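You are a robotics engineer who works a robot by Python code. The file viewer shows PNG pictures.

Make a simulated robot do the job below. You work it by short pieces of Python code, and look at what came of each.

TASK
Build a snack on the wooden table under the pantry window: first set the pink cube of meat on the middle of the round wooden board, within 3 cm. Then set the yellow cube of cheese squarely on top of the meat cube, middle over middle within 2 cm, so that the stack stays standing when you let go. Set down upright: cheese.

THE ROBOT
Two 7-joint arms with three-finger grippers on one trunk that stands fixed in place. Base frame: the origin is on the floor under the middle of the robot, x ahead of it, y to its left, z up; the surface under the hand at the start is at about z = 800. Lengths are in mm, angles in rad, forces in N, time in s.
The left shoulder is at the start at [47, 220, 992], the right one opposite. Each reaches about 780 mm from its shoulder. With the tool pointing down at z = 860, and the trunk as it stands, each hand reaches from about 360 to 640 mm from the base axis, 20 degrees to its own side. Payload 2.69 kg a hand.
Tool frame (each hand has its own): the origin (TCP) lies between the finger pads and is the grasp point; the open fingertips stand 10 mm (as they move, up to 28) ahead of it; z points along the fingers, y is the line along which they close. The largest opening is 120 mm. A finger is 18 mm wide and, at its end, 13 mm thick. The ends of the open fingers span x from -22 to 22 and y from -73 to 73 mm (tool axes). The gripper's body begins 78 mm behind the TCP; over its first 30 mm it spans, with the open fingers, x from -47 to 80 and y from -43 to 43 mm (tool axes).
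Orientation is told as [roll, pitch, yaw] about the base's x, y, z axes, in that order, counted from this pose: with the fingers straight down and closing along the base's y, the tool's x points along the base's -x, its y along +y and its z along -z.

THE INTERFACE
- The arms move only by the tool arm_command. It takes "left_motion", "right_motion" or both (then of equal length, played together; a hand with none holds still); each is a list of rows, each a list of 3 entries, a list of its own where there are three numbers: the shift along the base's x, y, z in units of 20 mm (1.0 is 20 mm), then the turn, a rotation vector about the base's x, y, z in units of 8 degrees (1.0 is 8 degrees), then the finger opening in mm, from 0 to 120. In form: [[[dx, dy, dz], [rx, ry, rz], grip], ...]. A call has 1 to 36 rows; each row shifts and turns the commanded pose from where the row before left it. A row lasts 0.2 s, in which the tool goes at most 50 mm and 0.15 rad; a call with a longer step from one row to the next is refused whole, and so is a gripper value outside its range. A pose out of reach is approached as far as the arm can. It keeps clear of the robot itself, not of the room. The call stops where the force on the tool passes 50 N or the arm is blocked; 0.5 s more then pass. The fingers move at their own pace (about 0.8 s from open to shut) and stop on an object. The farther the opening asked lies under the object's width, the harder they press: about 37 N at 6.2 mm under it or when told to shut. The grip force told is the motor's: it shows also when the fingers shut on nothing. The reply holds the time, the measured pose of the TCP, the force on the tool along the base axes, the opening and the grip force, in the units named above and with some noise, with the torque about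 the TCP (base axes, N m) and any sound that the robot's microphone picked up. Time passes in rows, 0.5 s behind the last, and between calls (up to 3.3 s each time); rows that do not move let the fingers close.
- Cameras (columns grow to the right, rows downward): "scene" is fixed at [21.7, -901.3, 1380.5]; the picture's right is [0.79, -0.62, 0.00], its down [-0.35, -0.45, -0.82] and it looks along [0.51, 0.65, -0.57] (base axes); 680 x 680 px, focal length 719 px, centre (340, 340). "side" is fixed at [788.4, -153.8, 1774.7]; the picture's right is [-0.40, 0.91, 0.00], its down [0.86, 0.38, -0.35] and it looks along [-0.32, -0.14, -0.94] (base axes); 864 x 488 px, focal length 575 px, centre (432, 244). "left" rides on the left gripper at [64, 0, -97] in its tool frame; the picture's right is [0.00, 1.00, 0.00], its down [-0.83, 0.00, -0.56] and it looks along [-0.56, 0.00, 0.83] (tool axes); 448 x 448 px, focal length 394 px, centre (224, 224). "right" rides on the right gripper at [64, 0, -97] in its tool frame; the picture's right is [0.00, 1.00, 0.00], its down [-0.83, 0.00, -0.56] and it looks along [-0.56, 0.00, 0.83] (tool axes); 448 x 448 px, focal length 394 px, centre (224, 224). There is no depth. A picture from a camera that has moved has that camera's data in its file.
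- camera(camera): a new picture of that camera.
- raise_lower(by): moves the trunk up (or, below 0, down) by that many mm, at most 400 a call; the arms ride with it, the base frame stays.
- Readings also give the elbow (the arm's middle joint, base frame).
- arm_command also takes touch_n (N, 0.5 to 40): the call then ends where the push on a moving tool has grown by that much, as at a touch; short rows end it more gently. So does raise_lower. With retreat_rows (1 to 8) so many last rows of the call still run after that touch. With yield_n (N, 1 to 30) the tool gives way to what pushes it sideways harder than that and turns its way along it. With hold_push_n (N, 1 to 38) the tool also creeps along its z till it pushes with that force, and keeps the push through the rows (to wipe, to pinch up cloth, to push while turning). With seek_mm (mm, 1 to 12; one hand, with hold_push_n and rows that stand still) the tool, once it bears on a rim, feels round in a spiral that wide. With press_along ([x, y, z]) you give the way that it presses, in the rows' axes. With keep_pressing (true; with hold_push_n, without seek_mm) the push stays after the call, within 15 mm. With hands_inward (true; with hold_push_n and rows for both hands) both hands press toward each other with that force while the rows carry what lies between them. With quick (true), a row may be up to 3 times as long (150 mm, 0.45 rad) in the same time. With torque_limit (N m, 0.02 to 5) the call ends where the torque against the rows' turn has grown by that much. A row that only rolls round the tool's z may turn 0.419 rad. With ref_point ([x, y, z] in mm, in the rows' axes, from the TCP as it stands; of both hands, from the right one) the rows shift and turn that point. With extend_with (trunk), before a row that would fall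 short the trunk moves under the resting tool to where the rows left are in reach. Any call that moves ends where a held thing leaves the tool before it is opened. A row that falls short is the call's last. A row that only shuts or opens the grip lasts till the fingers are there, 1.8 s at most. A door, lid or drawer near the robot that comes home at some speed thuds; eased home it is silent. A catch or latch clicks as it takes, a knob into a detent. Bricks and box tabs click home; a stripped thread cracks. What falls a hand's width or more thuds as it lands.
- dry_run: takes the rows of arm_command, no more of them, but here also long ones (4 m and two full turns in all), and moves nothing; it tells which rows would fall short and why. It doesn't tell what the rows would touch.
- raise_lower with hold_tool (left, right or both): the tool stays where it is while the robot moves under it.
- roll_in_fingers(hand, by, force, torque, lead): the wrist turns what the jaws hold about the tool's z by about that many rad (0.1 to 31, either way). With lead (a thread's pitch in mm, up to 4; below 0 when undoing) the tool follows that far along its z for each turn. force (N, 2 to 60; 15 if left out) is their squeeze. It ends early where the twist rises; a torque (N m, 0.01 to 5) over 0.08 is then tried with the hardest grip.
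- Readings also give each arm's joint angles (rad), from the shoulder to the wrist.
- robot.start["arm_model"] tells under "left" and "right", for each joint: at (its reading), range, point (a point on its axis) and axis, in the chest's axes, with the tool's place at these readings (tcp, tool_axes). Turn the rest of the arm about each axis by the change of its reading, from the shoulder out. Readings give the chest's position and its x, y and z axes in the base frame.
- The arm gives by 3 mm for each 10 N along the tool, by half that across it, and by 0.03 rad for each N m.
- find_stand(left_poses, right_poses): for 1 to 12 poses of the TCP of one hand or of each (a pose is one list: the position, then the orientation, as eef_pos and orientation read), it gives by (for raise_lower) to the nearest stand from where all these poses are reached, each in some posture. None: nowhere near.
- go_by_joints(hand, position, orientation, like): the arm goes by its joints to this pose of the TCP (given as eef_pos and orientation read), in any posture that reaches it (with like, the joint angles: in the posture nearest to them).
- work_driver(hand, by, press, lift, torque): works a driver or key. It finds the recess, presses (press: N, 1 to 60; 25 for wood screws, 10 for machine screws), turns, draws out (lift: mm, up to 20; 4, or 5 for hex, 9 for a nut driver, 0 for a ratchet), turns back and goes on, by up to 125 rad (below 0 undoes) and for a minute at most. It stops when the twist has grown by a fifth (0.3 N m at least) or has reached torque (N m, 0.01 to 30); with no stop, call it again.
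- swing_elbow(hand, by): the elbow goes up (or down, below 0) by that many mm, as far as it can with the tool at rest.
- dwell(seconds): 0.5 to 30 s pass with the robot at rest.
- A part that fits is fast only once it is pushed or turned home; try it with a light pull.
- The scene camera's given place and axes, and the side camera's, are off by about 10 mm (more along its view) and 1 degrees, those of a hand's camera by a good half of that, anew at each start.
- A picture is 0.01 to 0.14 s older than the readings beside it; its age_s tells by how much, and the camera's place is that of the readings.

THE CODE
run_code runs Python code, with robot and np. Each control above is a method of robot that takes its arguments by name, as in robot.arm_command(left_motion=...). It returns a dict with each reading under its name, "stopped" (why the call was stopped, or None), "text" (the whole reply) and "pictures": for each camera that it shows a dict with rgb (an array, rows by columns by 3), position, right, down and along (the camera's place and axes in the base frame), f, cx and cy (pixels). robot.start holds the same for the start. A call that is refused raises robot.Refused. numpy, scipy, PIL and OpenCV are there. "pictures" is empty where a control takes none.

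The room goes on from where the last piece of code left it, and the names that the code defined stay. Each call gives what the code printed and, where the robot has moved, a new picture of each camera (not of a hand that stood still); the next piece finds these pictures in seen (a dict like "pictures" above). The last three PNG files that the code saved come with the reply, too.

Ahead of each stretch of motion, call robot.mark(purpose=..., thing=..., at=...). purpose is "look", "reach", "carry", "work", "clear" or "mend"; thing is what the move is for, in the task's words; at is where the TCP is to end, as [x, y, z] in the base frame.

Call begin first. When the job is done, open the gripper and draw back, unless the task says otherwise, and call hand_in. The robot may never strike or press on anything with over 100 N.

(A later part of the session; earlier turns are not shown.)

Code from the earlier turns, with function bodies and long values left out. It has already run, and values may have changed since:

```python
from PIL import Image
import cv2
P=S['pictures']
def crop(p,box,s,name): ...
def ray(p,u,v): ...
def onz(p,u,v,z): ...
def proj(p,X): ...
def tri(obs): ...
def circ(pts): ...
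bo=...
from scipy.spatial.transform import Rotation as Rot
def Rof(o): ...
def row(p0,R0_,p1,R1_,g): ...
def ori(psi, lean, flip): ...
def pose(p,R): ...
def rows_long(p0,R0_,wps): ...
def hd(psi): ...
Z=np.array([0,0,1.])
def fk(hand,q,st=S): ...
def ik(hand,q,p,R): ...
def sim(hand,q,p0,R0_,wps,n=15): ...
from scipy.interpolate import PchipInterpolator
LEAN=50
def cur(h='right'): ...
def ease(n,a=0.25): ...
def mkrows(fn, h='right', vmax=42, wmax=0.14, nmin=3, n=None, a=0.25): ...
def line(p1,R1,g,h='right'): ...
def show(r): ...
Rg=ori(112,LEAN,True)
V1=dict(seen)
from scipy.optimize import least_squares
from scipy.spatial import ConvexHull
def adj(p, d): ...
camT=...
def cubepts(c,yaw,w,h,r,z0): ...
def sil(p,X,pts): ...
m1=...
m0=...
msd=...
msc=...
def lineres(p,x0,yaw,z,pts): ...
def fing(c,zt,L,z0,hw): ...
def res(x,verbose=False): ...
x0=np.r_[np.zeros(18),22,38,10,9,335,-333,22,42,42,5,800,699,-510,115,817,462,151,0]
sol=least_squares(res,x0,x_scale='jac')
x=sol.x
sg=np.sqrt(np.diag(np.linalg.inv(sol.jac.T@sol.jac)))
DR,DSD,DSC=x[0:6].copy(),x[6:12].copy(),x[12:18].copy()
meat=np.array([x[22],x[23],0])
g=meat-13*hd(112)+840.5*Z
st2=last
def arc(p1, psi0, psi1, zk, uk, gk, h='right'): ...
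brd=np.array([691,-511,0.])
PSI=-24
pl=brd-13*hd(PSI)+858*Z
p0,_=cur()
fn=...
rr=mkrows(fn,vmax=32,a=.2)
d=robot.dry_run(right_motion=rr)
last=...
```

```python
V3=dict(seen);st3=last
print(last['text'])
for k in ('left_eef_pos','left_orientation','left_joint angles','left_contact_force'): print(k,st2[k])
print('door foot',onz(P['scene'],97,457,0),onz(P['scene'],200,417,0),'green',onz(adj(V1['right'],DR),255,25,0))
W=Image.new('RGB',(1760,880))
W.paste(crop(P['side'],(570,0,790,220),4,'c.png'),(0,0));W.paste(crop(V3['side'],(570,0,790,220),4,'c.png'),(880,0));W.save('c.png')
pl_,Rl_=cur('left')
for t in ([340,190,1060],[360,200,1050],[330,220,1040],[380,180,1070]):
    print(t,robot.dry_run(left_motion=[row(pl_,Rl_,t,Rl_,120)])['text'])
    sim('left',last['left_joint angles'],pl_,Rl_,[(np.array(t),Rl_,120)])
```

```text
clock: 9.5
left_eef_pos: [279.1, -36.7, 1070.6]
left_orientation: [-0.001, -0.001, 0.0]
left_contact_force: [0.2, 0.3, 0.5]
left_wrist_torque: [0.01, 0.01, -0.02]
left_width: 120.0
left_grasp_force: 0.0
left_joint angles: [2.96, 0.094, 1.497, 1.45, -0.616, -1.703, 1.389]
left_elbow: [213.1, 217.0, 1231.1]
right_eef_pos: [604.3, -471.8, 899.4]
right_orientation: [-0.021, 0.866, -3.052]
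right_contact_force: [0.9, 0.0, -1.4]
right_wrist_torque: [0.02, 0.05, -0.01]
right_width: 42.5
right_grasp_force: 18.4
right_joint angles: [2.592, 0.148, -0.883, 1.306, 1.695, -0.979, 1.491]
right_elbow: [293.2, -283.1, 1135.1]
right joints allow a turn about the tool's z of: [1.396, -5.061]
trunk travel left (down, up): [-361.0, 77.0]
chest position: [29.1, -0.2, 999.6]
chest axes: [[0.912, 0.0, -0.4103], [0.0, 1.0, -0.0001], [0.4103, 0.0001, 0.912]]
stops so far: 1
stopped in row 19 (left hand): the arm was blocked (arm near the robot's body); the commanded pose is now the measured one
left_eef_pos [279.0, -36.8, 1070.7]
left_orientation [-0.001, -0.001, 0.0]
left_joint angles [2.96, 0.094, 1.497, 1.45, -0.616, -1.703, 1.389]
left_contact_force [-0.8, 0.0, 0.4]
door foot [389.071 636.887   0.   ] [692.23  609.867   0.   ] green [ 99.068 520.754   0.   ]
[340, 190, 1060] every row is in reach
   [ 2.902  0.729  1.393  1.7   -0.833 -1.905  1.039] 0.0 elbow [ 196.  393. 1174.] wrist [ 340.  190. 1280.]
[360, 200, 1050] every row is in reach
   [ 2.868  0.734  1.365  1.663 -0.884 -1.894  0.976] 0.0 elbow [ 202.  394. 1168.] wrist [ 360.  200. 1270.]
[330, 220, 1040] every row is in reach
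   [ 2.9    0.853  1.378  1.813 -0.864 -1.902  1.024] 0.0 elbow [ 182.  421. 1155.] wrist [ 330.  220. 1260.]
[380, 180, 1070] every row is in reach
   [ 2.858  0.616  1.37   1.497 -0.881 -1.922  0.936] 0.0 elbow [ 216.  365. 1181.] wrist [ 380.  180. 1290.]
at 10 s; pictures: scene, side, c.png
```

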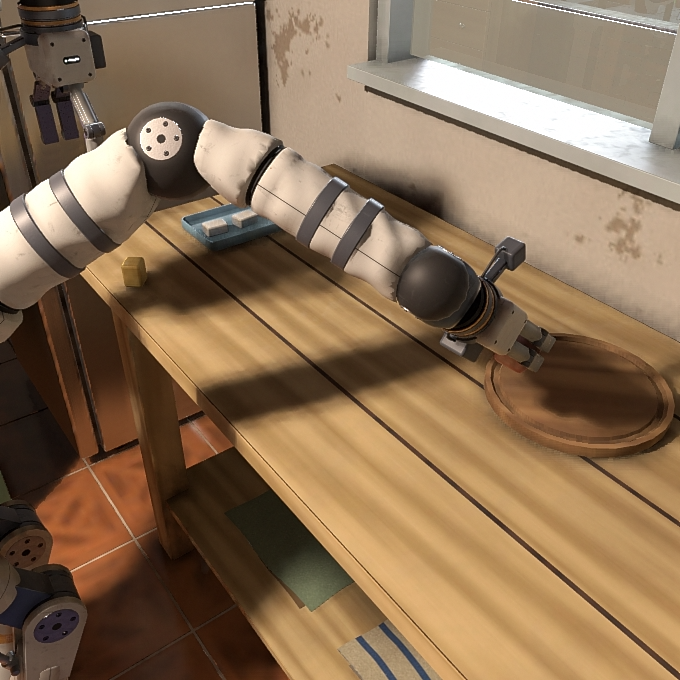

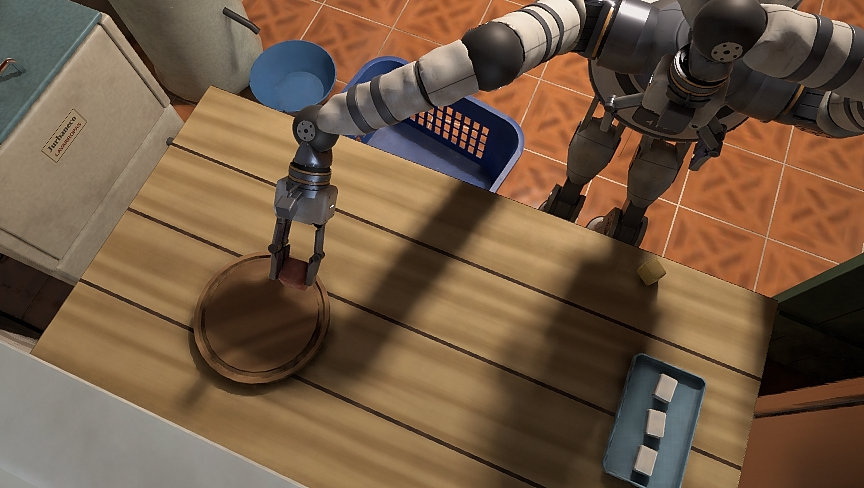

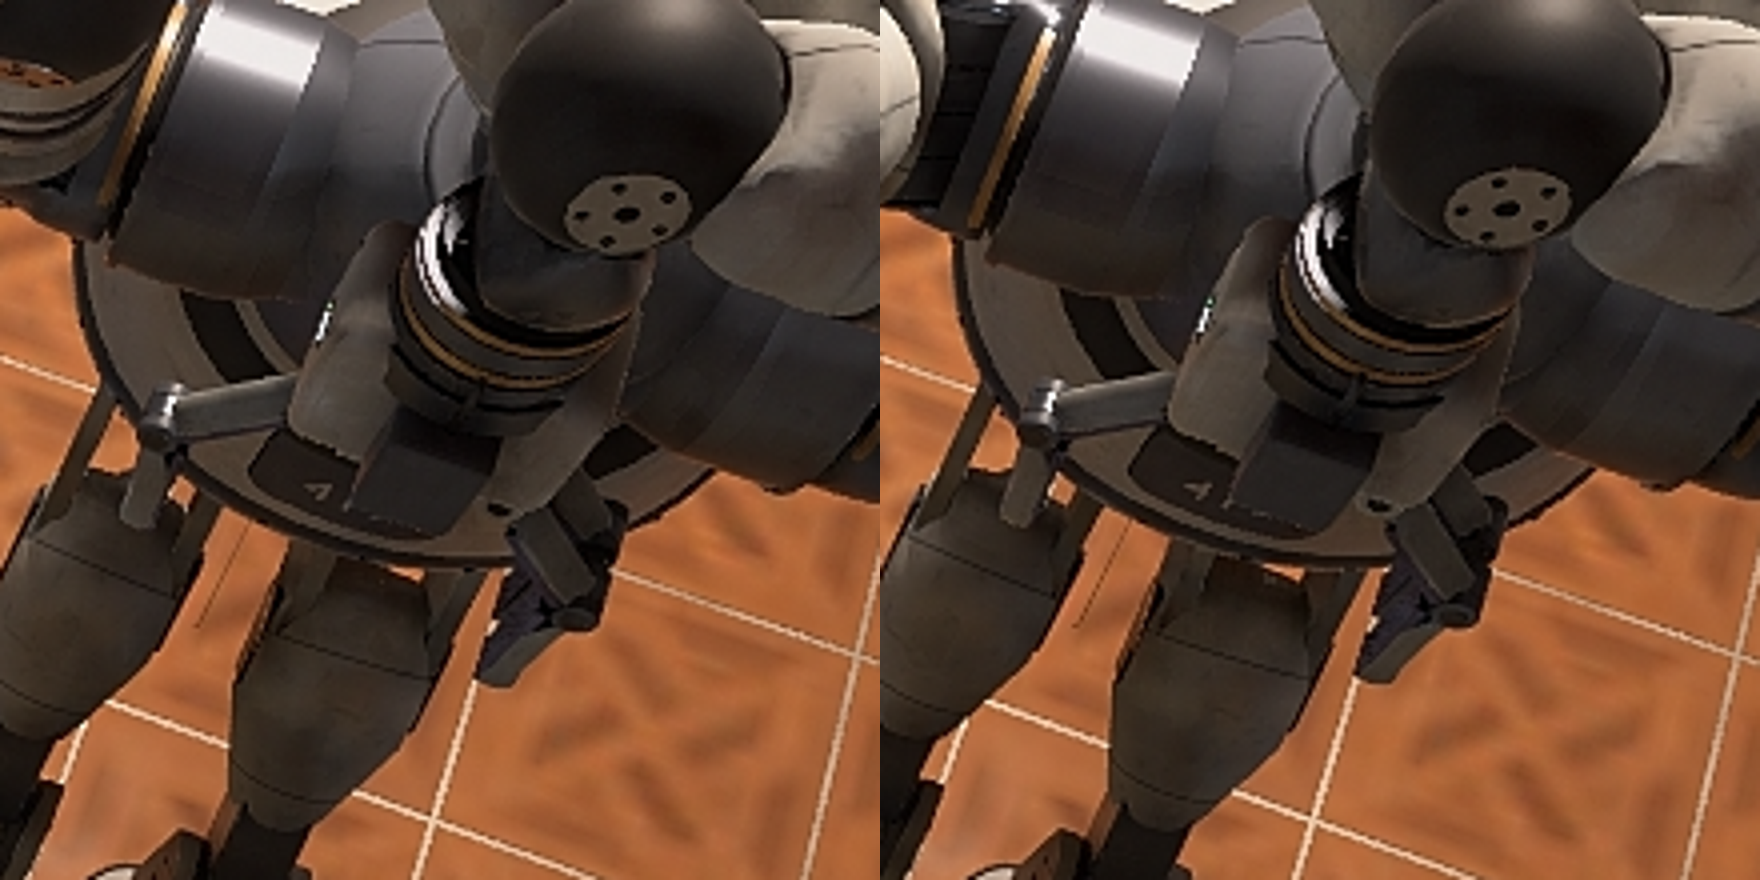

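```python
tl=[370,170,1070]
ll=mkrows(line(tl,Rl_,120,'left'),h='left',n=8)
p0,R_=cur();psi0=np.degrees(last['right_orientation'][2])+180
fn=arc(pl,psi0,PSI,[(0,p0[2]),(.5,893),(1,876)],[(0,0),(.8,.93),(1,1)],lambda s:39.5)
rr=[[[0,0,0],[0,0,0],39.5]]*2+mkrows(fn,vmax=25,n=7)
ll=ll+[[[0,0,0],[0,0,0],120]]
d=robot.dry_run(right_motion=rr,left_motion=ll);print(len(rr),d['text'])
if 'every row is in reach' in d['text']:
    robot.mark(purpose='carry',thing='pink cube of meat',at=list(map(float,pl)))
    last=robot.arm_command(right_motion=rr,left_motion=ll);print(last['text'])
```

```text
9 every row is in reach
clock: 11.7
left_eef_pos: [369.5, 170.7, 1068.6]
left_orientation: [-0.003, -0.001, 0.0]
left_contact_force: [0.0, -0.1, 1.1]
left_wrist_torque: [0.01, 0.03, 0.02]
left_width: 120.0
left_grasp_force: 0.1
left_joint angles: [2.8, 0.621, 1.482, 1.539, -0.901, -1.953, 1.023]
left_elbow: [224.2, 366.8, 1174.2]
right_eef_pos: [680.1, -507.5, 877.0]
right_orientation: [-0.003, 0.876, 2.724]
right_contact_force: [0.0, -0.6, -1.6]
right_wrist_torque: [-0.04, -0.02, 0.02]
right_width: 42.5
right_grasp_force: 17.9
right_joint angles: [2.306, 0.058, -1.009, 0.927, 1.543, -0.579, 2.37]
right_elbow: [327.7, -263.2, 1067.0]
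left joints allow a turn about the tool's z of: [4.014, -2.094]
right joints allow a turn about the tool's z of: [0.524, -5.411]
trunk travel left (down, up): [-361.0, 77.0]
chest position: [29.1, -0.4, 999.2]
chest axes: [[0.9117, 0.0001, -0.411], [-0.0001, 1.0, 0.0001], [0.411, -0.0001, 0.9117]]
stops so far: 1
at 12 s; pictures: scene, right, left, side
```

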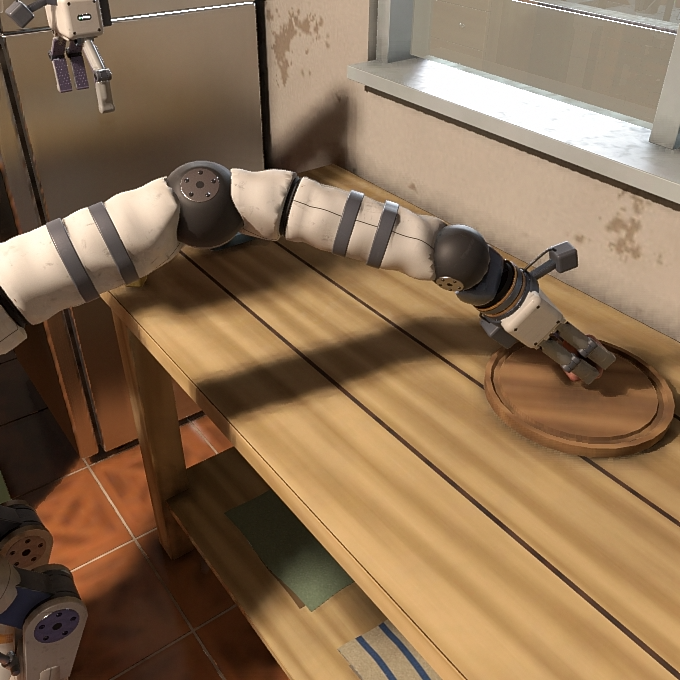

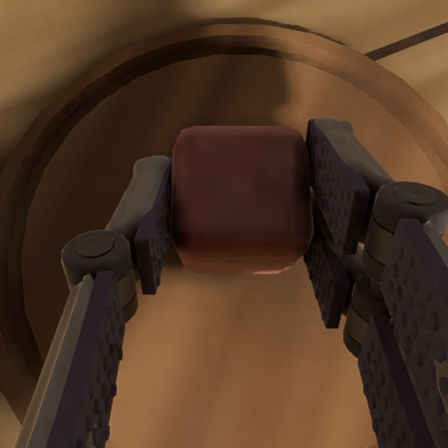

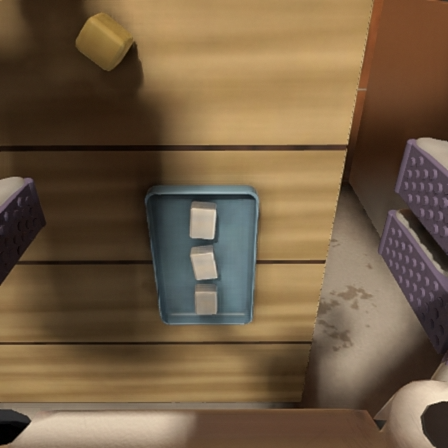

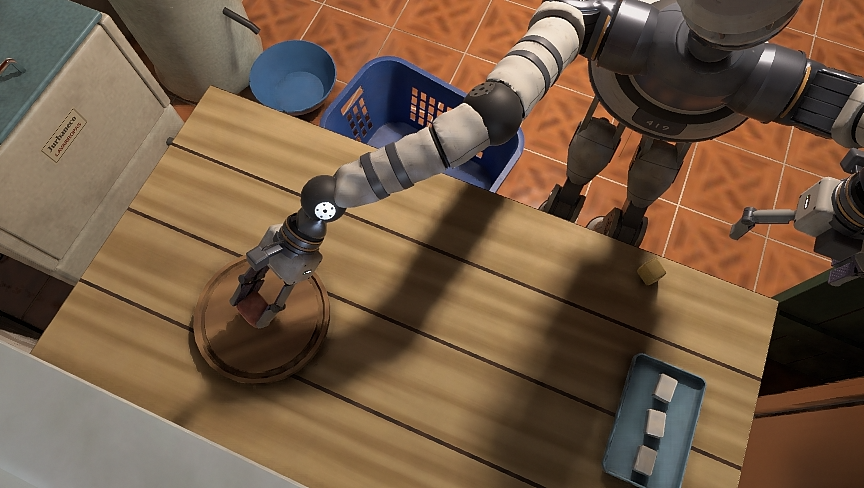

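```python
V4=dict(seen);st4=last
c4=adj(V4['right'],DR);c3=adj(V3['right'],DR)
p4=[(0,195),(40,113),(100,56),(160,31),(230,24),(300,32),(365,56),(410,91),(445,132)]
p3=[(162,29),(130,80),(119,140),(200,300),(260,330),(330,341)]
for z in (814,817,820): print(z,circ([onz(c4,u,v,z) for u,v in p4]),circ([onz(c4,u,v,z) for u,v in p4]+[onz(c3,u,v,z) for u,v in p3]))
p0,R_=cur();mc=p0+12.4*hd(PSI);print('meat centre',mc)
def overlay(p,sets,s=2,name='o.png',gain=1.4):
    im=cv2.resize(np.clip(p['rgb']*gain,0,255).astype(np.uint8),None,fx=s,fy=s,interpolation=cv2.INTER_CUBIC)
    for X in sets:
        for u,v in proj(p,X): cv2.circle(im,(int(u*s),int(v*s)),2,(0,255,0),-1)
    Image.fromarray(im).save(name)
an=np.linspace(0,2*np.pi,120)
ring=np.c_[688+113.3*np.cos(an),-511+113.3*np.sin(an),817+0*an]
overlay(c4,[ring,cubepts(mc,PSI,43.8,44,8,p0[2]-41)])
```

```text
814 (array([ 701.076, -517.403]), np.float64(109.6), np.float64(1.9)) (array([ 693.34 , -514.868]), np.float64(115.5), np.float64(4.9))
817 (array([ 700.238, -516.89 ]), np.float64(107.6), np.float64(1.8)) (array([ 691.884, -514.31 ]), np.float64(113.9), np.float64(5.0))
820 (array([ 699.4  , -516.377]), np.float64(105.7), np.float64(1.8)) (array([ 690.429, -513.754]), np.float64(112.4), np.float64(5.1))
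meat centre [ 691.428 -512.544  877.   ]
at 12 s; pictures: o.png
```

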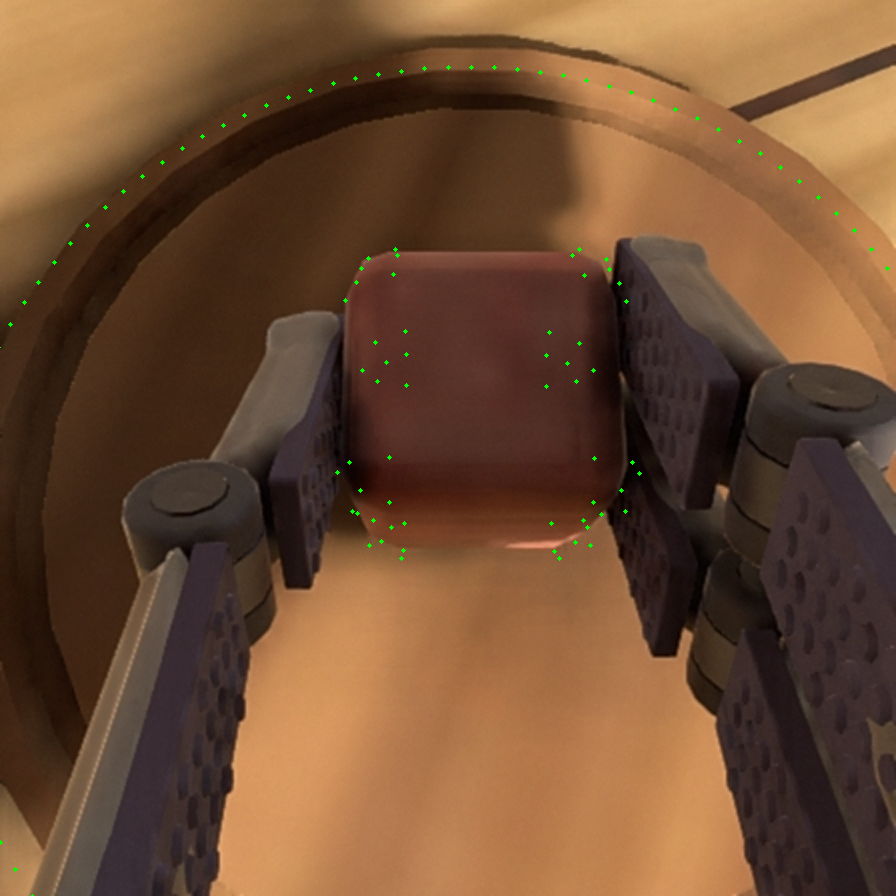

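```python
rr=[[[.06,0,-.25],[0,0,0],39.5]]*2+[[[0,0,-.15],[0,0,0],39.5]]+[[[0,0,-.1],[0,0,0],39.5]]*6
robot.mark(purpose='carry',thing='pink cube of meat',at=[682,-507,859])
last=robot.arm_command(right_motion=rr,touch_n=3);show(last)
```

```text
stopped stopped in row 8 (right hand): the force on the tool changed by as much as was asked; the commanded pose now lies on the row's line, as far along as the tool got
clock 13.9
right_eef_pos [681.1, -506.2, 859.0]
right_orientation [0.001, 0.875, 2.73]
right_contact_force [0.6, 0.0, 1.2]
right_width 42.5
right_grasp_force 18.8
right_joint angles [2.276, 0.066, -0.979, 0.916, 1.559, -0.546, 2.349]
right_elbow [328.1, -261.7, 1058.3]
chest position [28.9, -0.3, 999.1]
at 14 s; pictures: scene, right, side
```

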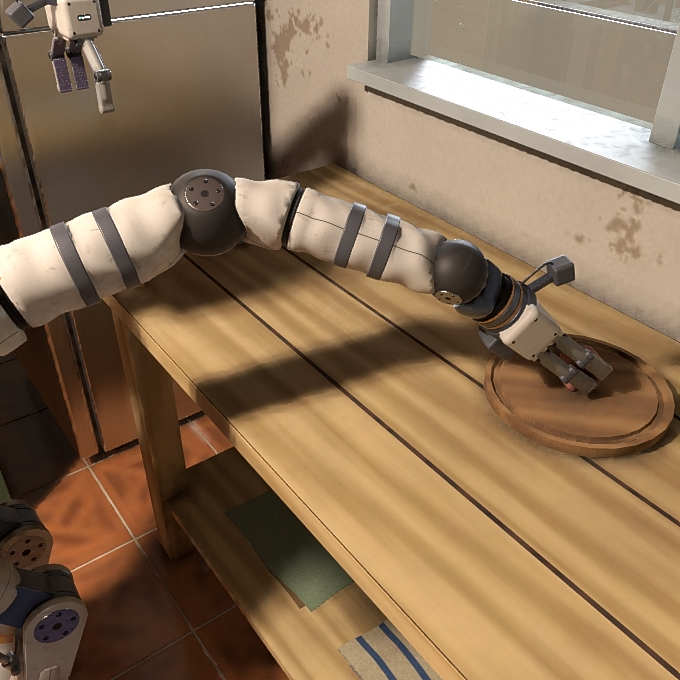

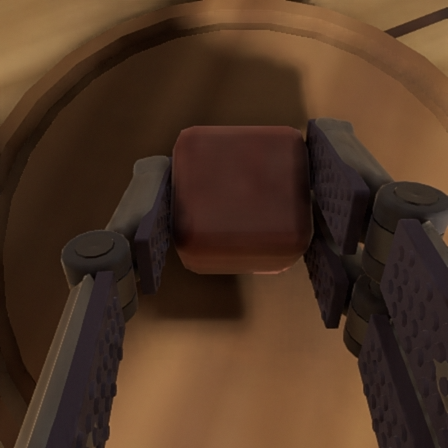

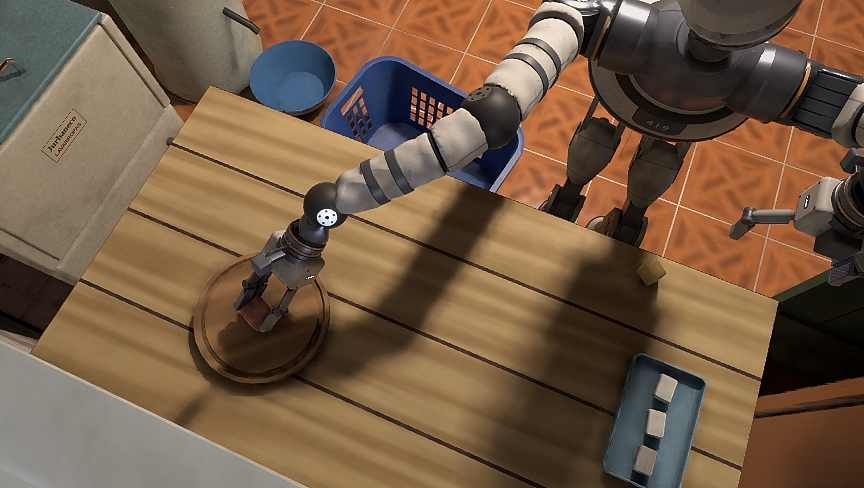

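```python
V5=dict(seen);st5=last
csd=[(610+(u-640)/8,230+v/8) for u,v in [(856,322),(900,280),(950,250),(1005,224),(1050,275),(1088,340),(1020,403),(945,443),(900,392)]]
csc=[(95+u/8,230+v/8) for u,v in [(255,216),(375,216),(398,245),(415,350),(395,420),(370,455),(250,452),(225,380),(212,290),(232,250)]]
cl0=[(300+(u-1280)/8,105+v/8) for u,v in [(1550,105),(1470,172),(1390,255),(1420,340),(1445,392),(1530,465),(1612,521),(1700,450),(1782,360),(1730,275),(1650,185)]]
def resc(y):
    X=cubepts(y[:2],y[2],y[3],y[4],y[5],800)
    dl=y[6:12]
    return np.r_[sil(adj(P['side'],DSD),X+np.r_[y[12:14],0],csd)/.7,sil(adj(P['scene'],DSC),X+np.r_[y[14:16],0],csc)/.7,sil(adj(P['left'],dl),X,cl0),dl[:3]/4,dl[3:]/.007,y[12:16]/2]
s2=least_squares(resc,np.r_[360,69,51,32,32,4,np.zeros(10)],x_scale='jac');print(s2.x,s2.fun.round(1))
chs=np.array([s2.x[0],s2.x[1],0]);PSC=s2.x[2]+90
cg=chs-12*hd(PSC)+838*Z;cpre=cg+50*Z-30*hd(PSC)
p0,R_=cur()
back=p0-35*hd(PSI)+55*Z
def path_to_cheese():
    p0,R_=cur();e=(R_*ori(PSI,LEAN,True).inv()).as_rotvec()
    sk=[0,.15,.55,1];pk=np.array([p0,back,(back+cpre)/2+25*Z,cpre])
    fp=PchipInterpolator(sk,pk);fps=PchipInterpolator([0,.13,.55,1],[PSI,PSI+1,(PSI+PSC)/2,PSC])
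    return lambda s:(fp(s),Rot.from_rotvec(e*(1-s))*ori(float(fps(s)),LEAN,True),68)
rr=[[[0,0,0],[0,0,0],68]]+mkrows(path_to_cheese(),vmax=32,a=.15)
d=robot.dry_run(right_motion=rr);print(len(rr),d['text'])
```

```text
[354.997  71.465  48.903  29.747  38.876   3.498   1.174  -0.571  -1.885
   0.002   0.003   0.      0.586  -0.179  -0.965   0.474] [ 0.8  0.8  0.8  0.7 -0.8 -0.1  1.3  1.7 -0.9 -0.1  0.4 -0.1 -0.3 -0.8
  0.   0.5  0.1 -0.6 -0.5  0.   0.4  0.1 -0.4 -0.3 -0.8  0.2  0.5 -0.4
 -0.7 -0.6  0.3 -0.1 -0.5  0.2  0.5  0.1  0.3 -0.1 -0.5  0.2]
28 every row is in reach
at 14 s; pictures: scene, side
```

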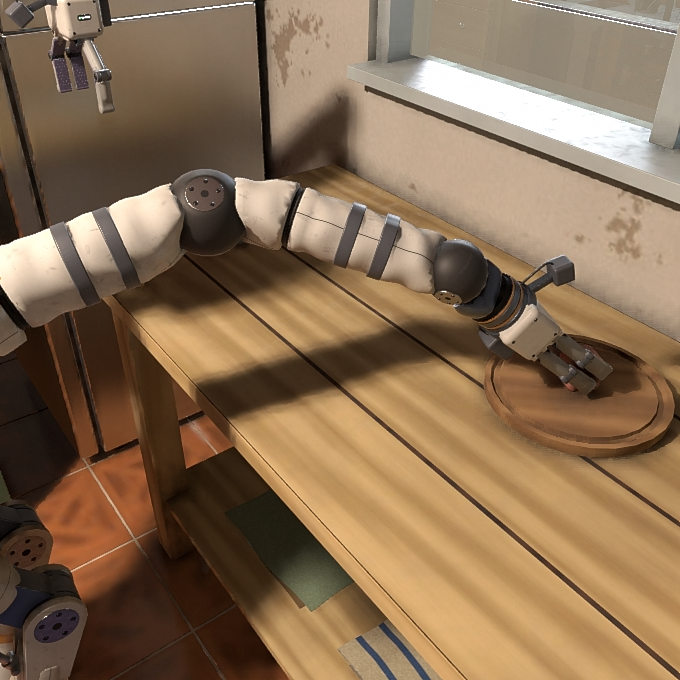

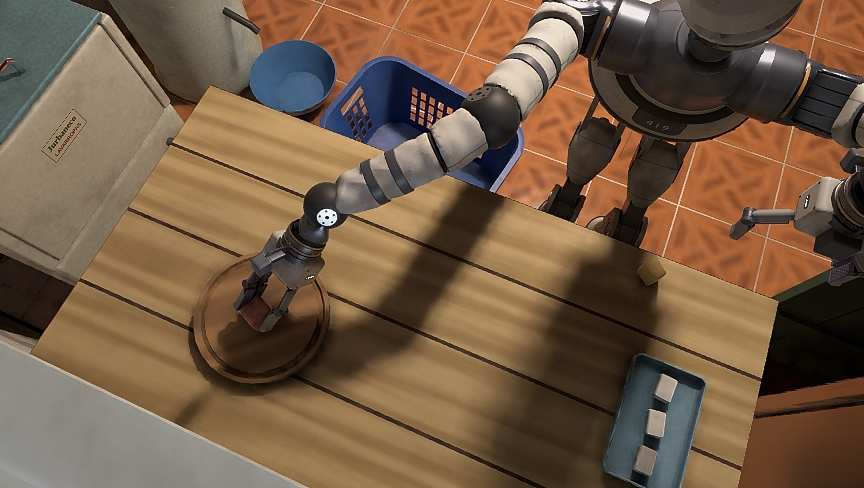

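```python
rr=[[[0,0,0],[0,0,0],68]]+mkrows(line(back,ori(PSI,LEAN,True),68),n=3)
robot.mark(purpose='clear',thing='pink cube of meat',at=list(map(float,back)))
last=robot.arm_command(right_motion=rr);show(last)
V6=last['pictures'];st6=last
if not V6 or 'right' not in V6: V6={k:robot.camera(camera=k)['pictures'][k] for k in ('right',)}
Image.fromarray(V6['right']['rgb']).save('released.png')
if last['stopped'] is None:
    p0,_=cur()
    fn=arc(cpre,PSI,PSC,[(0,p0[2]),(.4,935),(1,cpre[2])],[(0,0),(1,1)],lambda s:68)
    rr=mkrows(fn,vmax=36,wmax=.145,a=.12)
    d=robot.dry_run(right_motion=rr);print(len(rr),d['text'])
    if 'every row is in reach' in d['text']:
        robot.mark(purpose='reach',thing='yellow cube of cheese',at=list(map(float,cg)))
        last=robot.arm_command(right_motion=rr);show(last)
```

```text
stopped None
clock 15.6
right_eef_pos [651.5, -491.9, 912.1]
right_orientation [0.0, 0.875, 2.716]
right_contact_force [-0.5, 0.1, -0.9]
right_width 68.2
right_grasp_force 0.0
right_joint angles [2.473, -0.04, -0.967, 1.182, 1.559, -0.578, 2.239]
right_elbow [313.6, -232.5, 1114.4]
chest position [29.1, -0.4, 999.1]
23 every row is in reach
stopped None
clock 20.7
right_eef_pos [385.5, 42.5, 890.2]
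right_orientation [-0.005, 0.867, -0.72]
right_contact_force [1.2, -0.4, 0.4]
right_width 68.2
right_grasp_force 0.1
right_joint angles [2.669, -0.192, 0.288, 1.216, 0.623, -1.525, 0.873]
right_elbow [283.1, -158.5, 1152.2]
chest position [28.9, -0.3, 999.4]
at 21 s; pictures: scene, right, side, released.png
```

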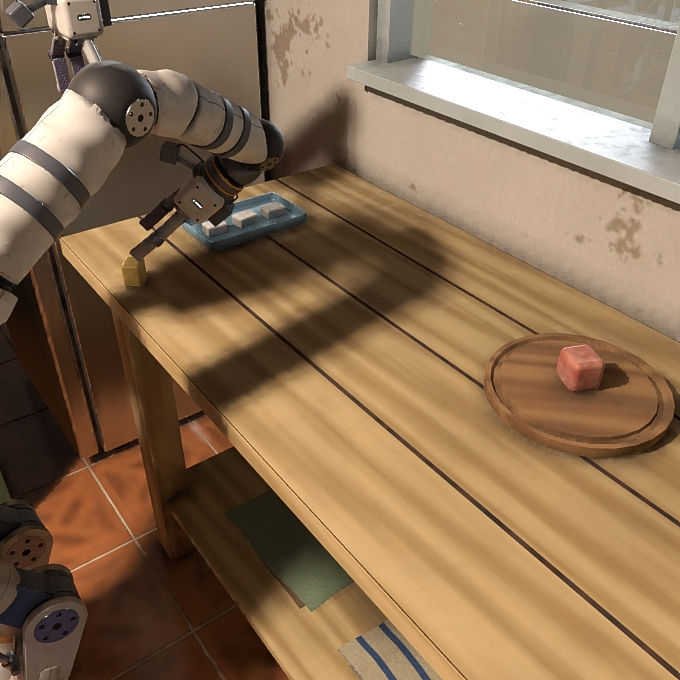

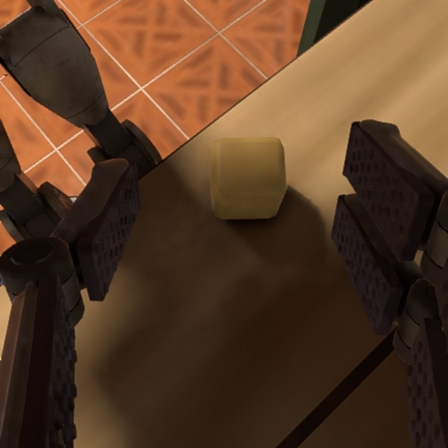

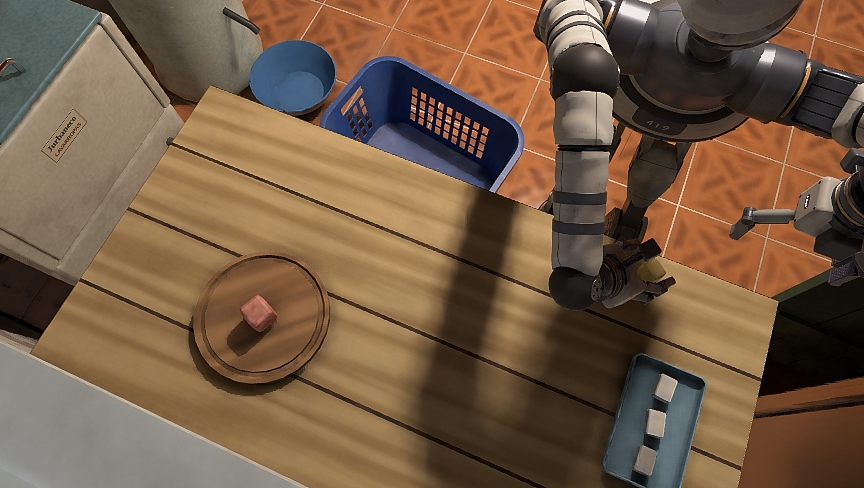

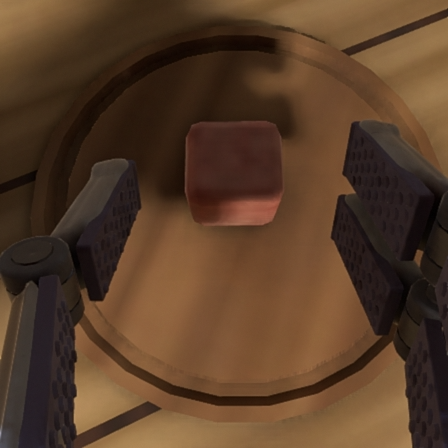

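```python
V7=dict(seen);st7=last
c7=adj(V7['right'],DR)
im=crop(V7['right'],(195,125,305,235),8,'c7.png')
Image.fromarray(np.clip(np.array(im)*1.8,0,255).astype(np.uint8)).save('c7.png')
overlay(c7,[cubepts(chs,PSC,29.7,38.9,3.5,800)])
im=crop(V6['right'],(170,110,300,240),8,'c6.png')
Image.fromarray(np.clip(np.array(im)*1.8,0,255).astype(np.uint8)).save('c6.png')
```

```text
at 21 s; pictures: c7.png, o.png, c6.png
```

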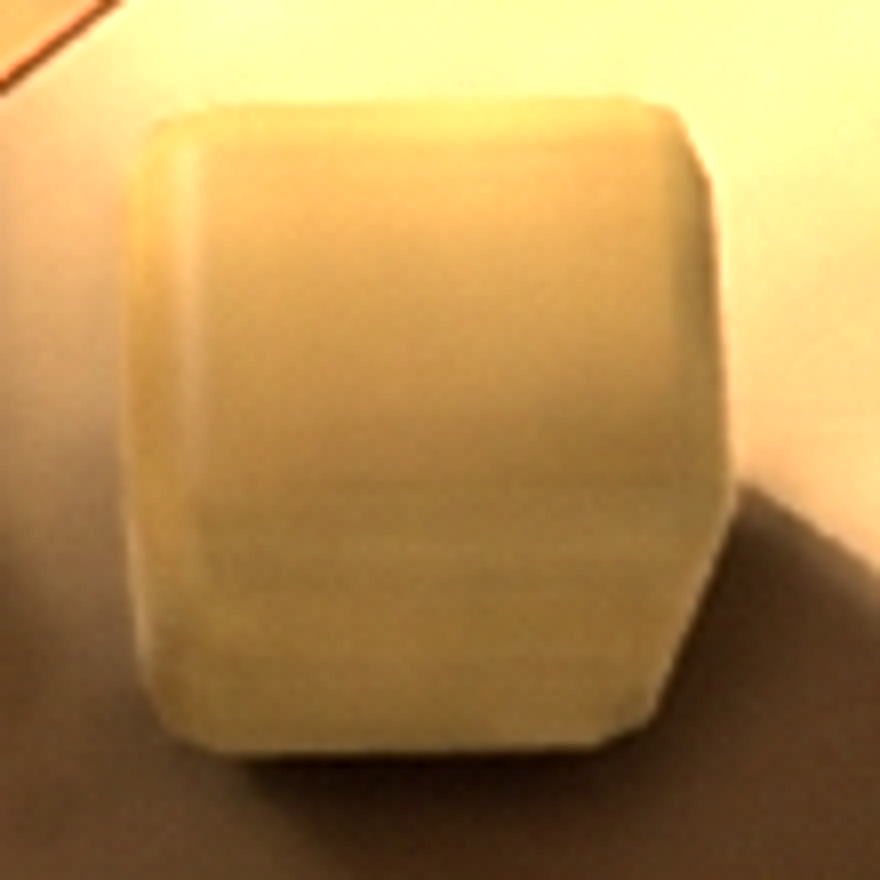

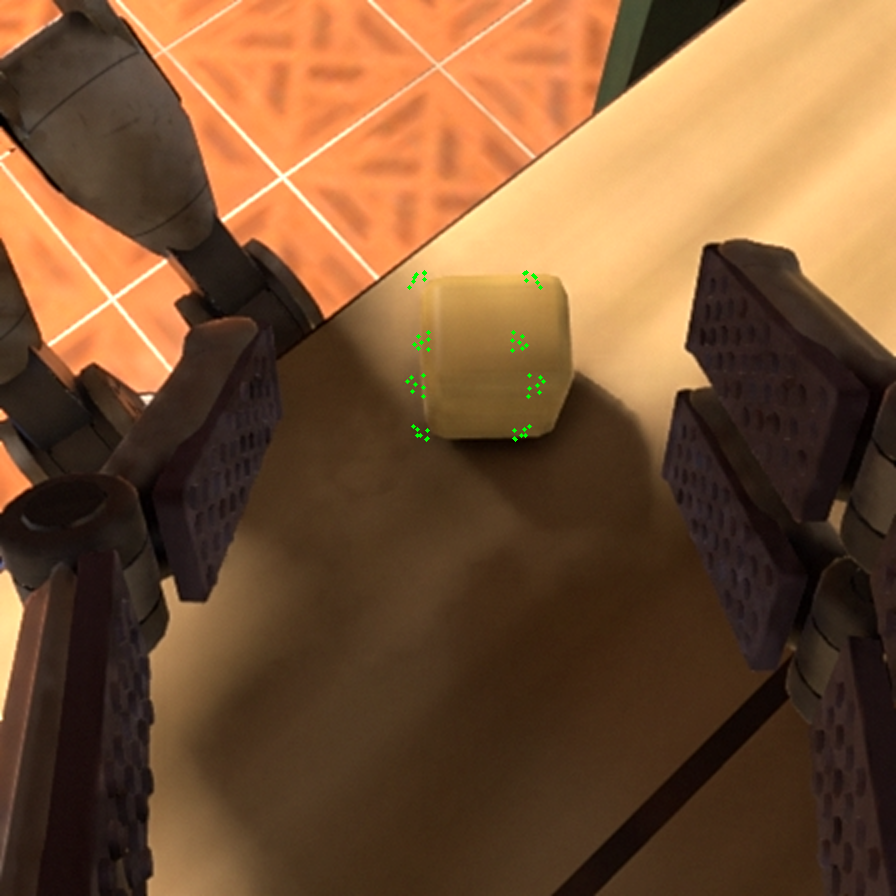

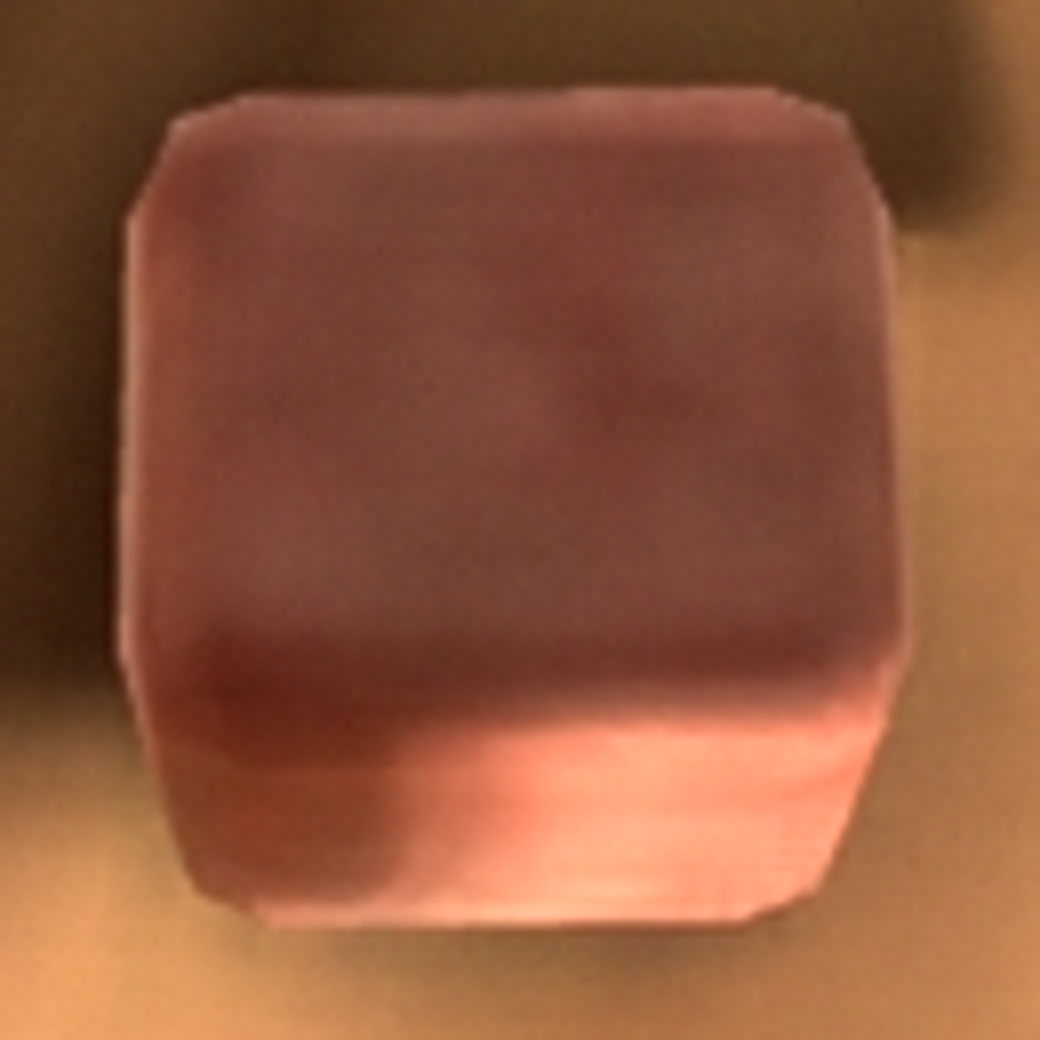

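```python
k7=[(195+u/8,125+v/8) for u,v in [(220,103),(610,96),(678,118),(712,190),(735,480),(652,722),(590,748),(230,755),(160,722),(138,660),(122,450),(124,190),(150,125)]]
s3=least_squares(lambda y:np.r_[sil(c7,cubepts(y[:2],y[2],y[3],y[4],y[5],800),k7),(y[4]-37)/3],[357,73,49,32,36,5]);print('cheese',s3.x,s3.fun.round(1))
k6=[(170+u/8,110+v/8) for u,v in [(260,95),(760,88),(845,118),(890,220),(914,630),(820,888),(740,922),(280,927),(198,893),(116,640),(126,230),(172,125)]]
c6=adj(V6['right'],DR)
s4=least_squares(lambda y:np.r_[sil(c6,cubepts(y[:2],y[2],y[3],y[4],y[5],818),k6),(y[4]-44)/2],[692,-511,-24,43,44,7]);print('meat',s4.x,s4.fun.round(1))
print('board',circ([onz(c6,u,v,818) for u,v in [(240,21),(150,38),(70,103),(35,180),(343,52),(400,100),(436,160),(120,385),(240,422),(350,394)]]))
chs=np.array([s3.x[0],s3.x[1],0]);PSC=s3.x[2]+90;CW=s3.x[3]
meat2=np.array([s4.x[0],s4.x[1],0])
cg=chs-13*hd(PSC)+838.5*Z;GC=round(CW-4.3,1)
if np.linalg.norm(chs[:2]-[357,73])<8 and abs(PSC-139)<6:
    rr=mkrows(line(cg,ori(PSC,LEAN,True),58),vmax=20)+[[[0,0,0],[0,0,0],GC]]
    d=robot.dry_run(right_motion=rr);print(len(rr),d['text'])
    if 'every row is in reach' in d['text']:
        robot.mark(purpose='reach',thing='yellow cube of cheese',at=list(map(float,cg)))
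        last=robot.arm_command(right_motion=rr);show(last)
```

```text
cheese [357.105  76.335  49.971  35.259  34.646   7.321] [-0.9 -1.1  0.8  0.3  0.1 -0.3 -0.3  0.2  0.3 -0.4 -0.2  0.5  0.9 -0.8]
meat [ 693.936 -511.307  -24.537   45.56    42.486    9.273] [-1.4 -0.8  1.   0.2  0.  -0.2 -0.3 -0.1 -0.2 -0.1  0.4  1.2 -0.8]
board (array([ 692.418, -514.363]), np.float64(113.5), np.float64(1.8))
6 every row is in reach
stopped None
clock 22.8
right_eef_pos [366.7, 68.3, 837.5]
right_orientation [0.006, 0.871, -0.694]
right_contact_force [0.7, -0.3, 0.0]
right_width 33.0
right_grasp_force 13.0
right_joint angles [2.587, -0.211, 0.365, 1.279, 0.586, -1.365, 0.845]
right_elbow [298.0, -148.4, 1127.6]
chest position [29.4, -0.5, 998.4]
at 23 s; pictures: scene, right, side
```

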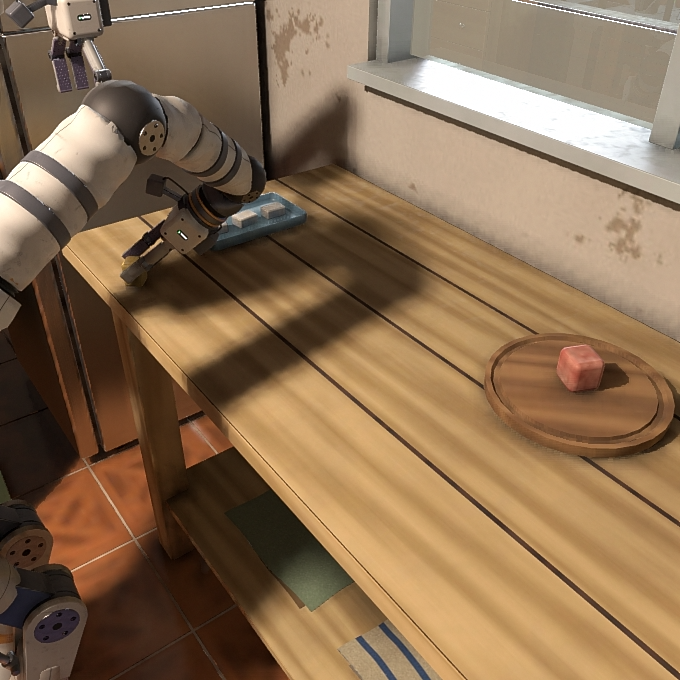

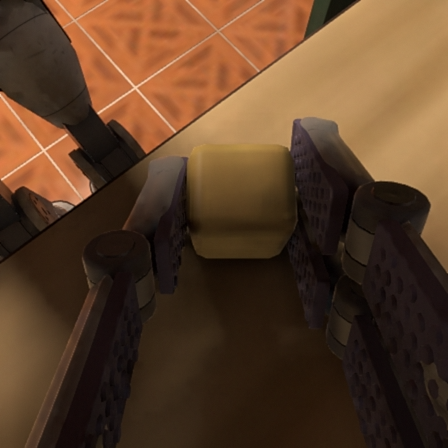

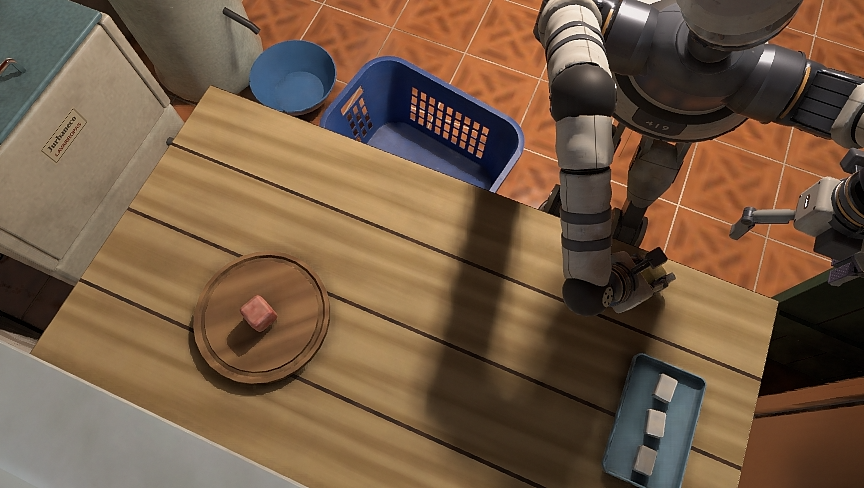

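```python
V8=dict(seen);st8=last
p0,_=cur()
cp=meat2-13*hd(PSI)+899*Z
fn=arc(cp,PSC,PSI,[(0,p0[2]),(.13,878),(.5,935),(.85,935),(1,917)],[(0,0),(.1,.015),(.5,.5),(.92,.985),(1,1)],lambda s:GC)
rr=mkrows(fn,vmax=34,a=.17)
d=robot.dry_run(right_motion=rr);print(len(rr),d['text'])
if 'every row is in reach' in d['text']:
    robot.mark(purpose='carry',thing='yellow cube of cheese',at=list(map(float,cp)))
    last=robot.arm_command(right_motion=rr);show(last)
print(cp)
```

```text
26 every row is in reach
stopped None
clock 28.5
right_eef_pos [681.9, -505.8, 918.3]
right_orientation [-0.002, 0.87, 2.718]
right_contact_force [-0.2, 0.4, -0.4]
right_width 33.0
right_grasp_force 11.7
right_joint angles [2.574, 0.314, -0.332, 0.873, 0.234, -0.382, 3.0]
right_elbow [290.9, -320.0, 1116.9]
chest position [29.3, -0.5, 998.5]
[ 682.06 -506.02  899.  ]
at 29 s; pictures: scene, right, side
```

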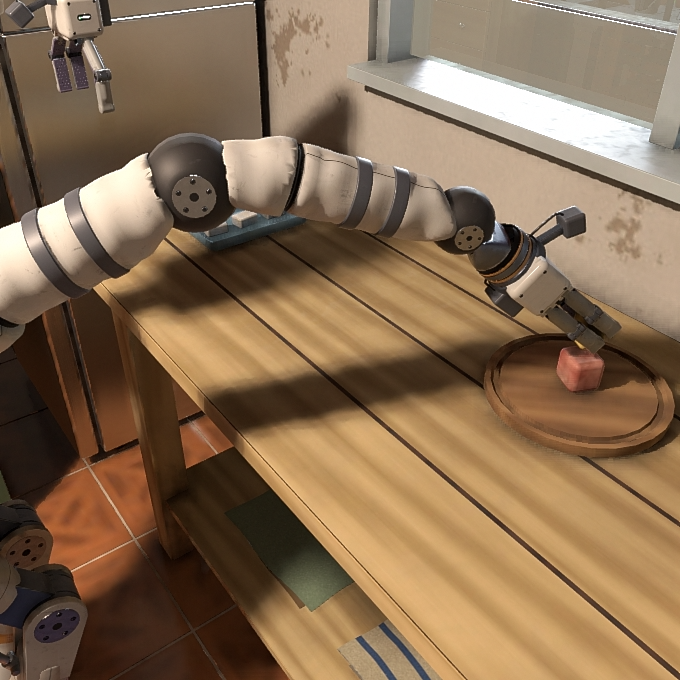

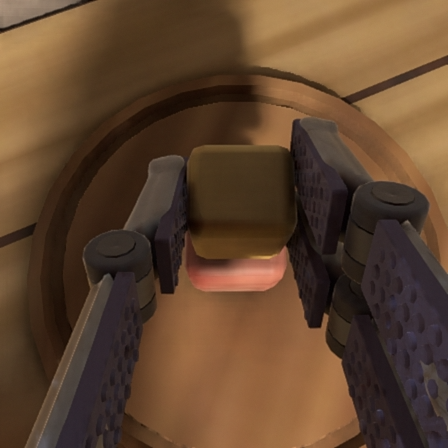

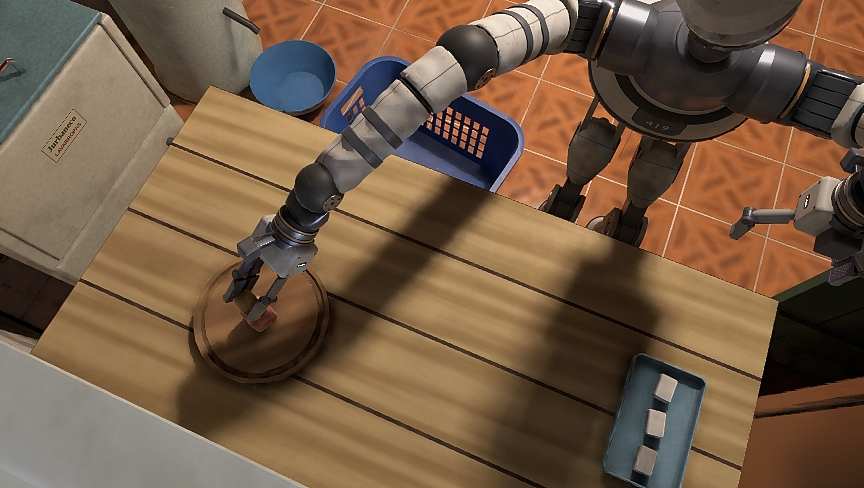

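```python
V9=dict(seen);st9=last
c9=adj(V9['right'],DR);p0,R_=cur()
overlay(c9,[cubepts(meat2,-24.5,44.5,43,8,818),cubepts(p0+13*hd(PSI),PSI,34.5,34.5,6.5,p0[2]-37.5)],s=3)
rr=[[[0,0,-.25],[0,0,0],GC]]*2+[[[0,0,-.2],[0,0,0],GC]]+[[[0,0,-.1],[0,0,0],GC]]*6
print(robot.dry_run(right_motion=rr+[[list((-110*hd(PSI)+110*Z)/20),[0,0,0],70]])['text'])
```

```text
every row is in reach
at 29 s; pictures: scene, side, o.png
```

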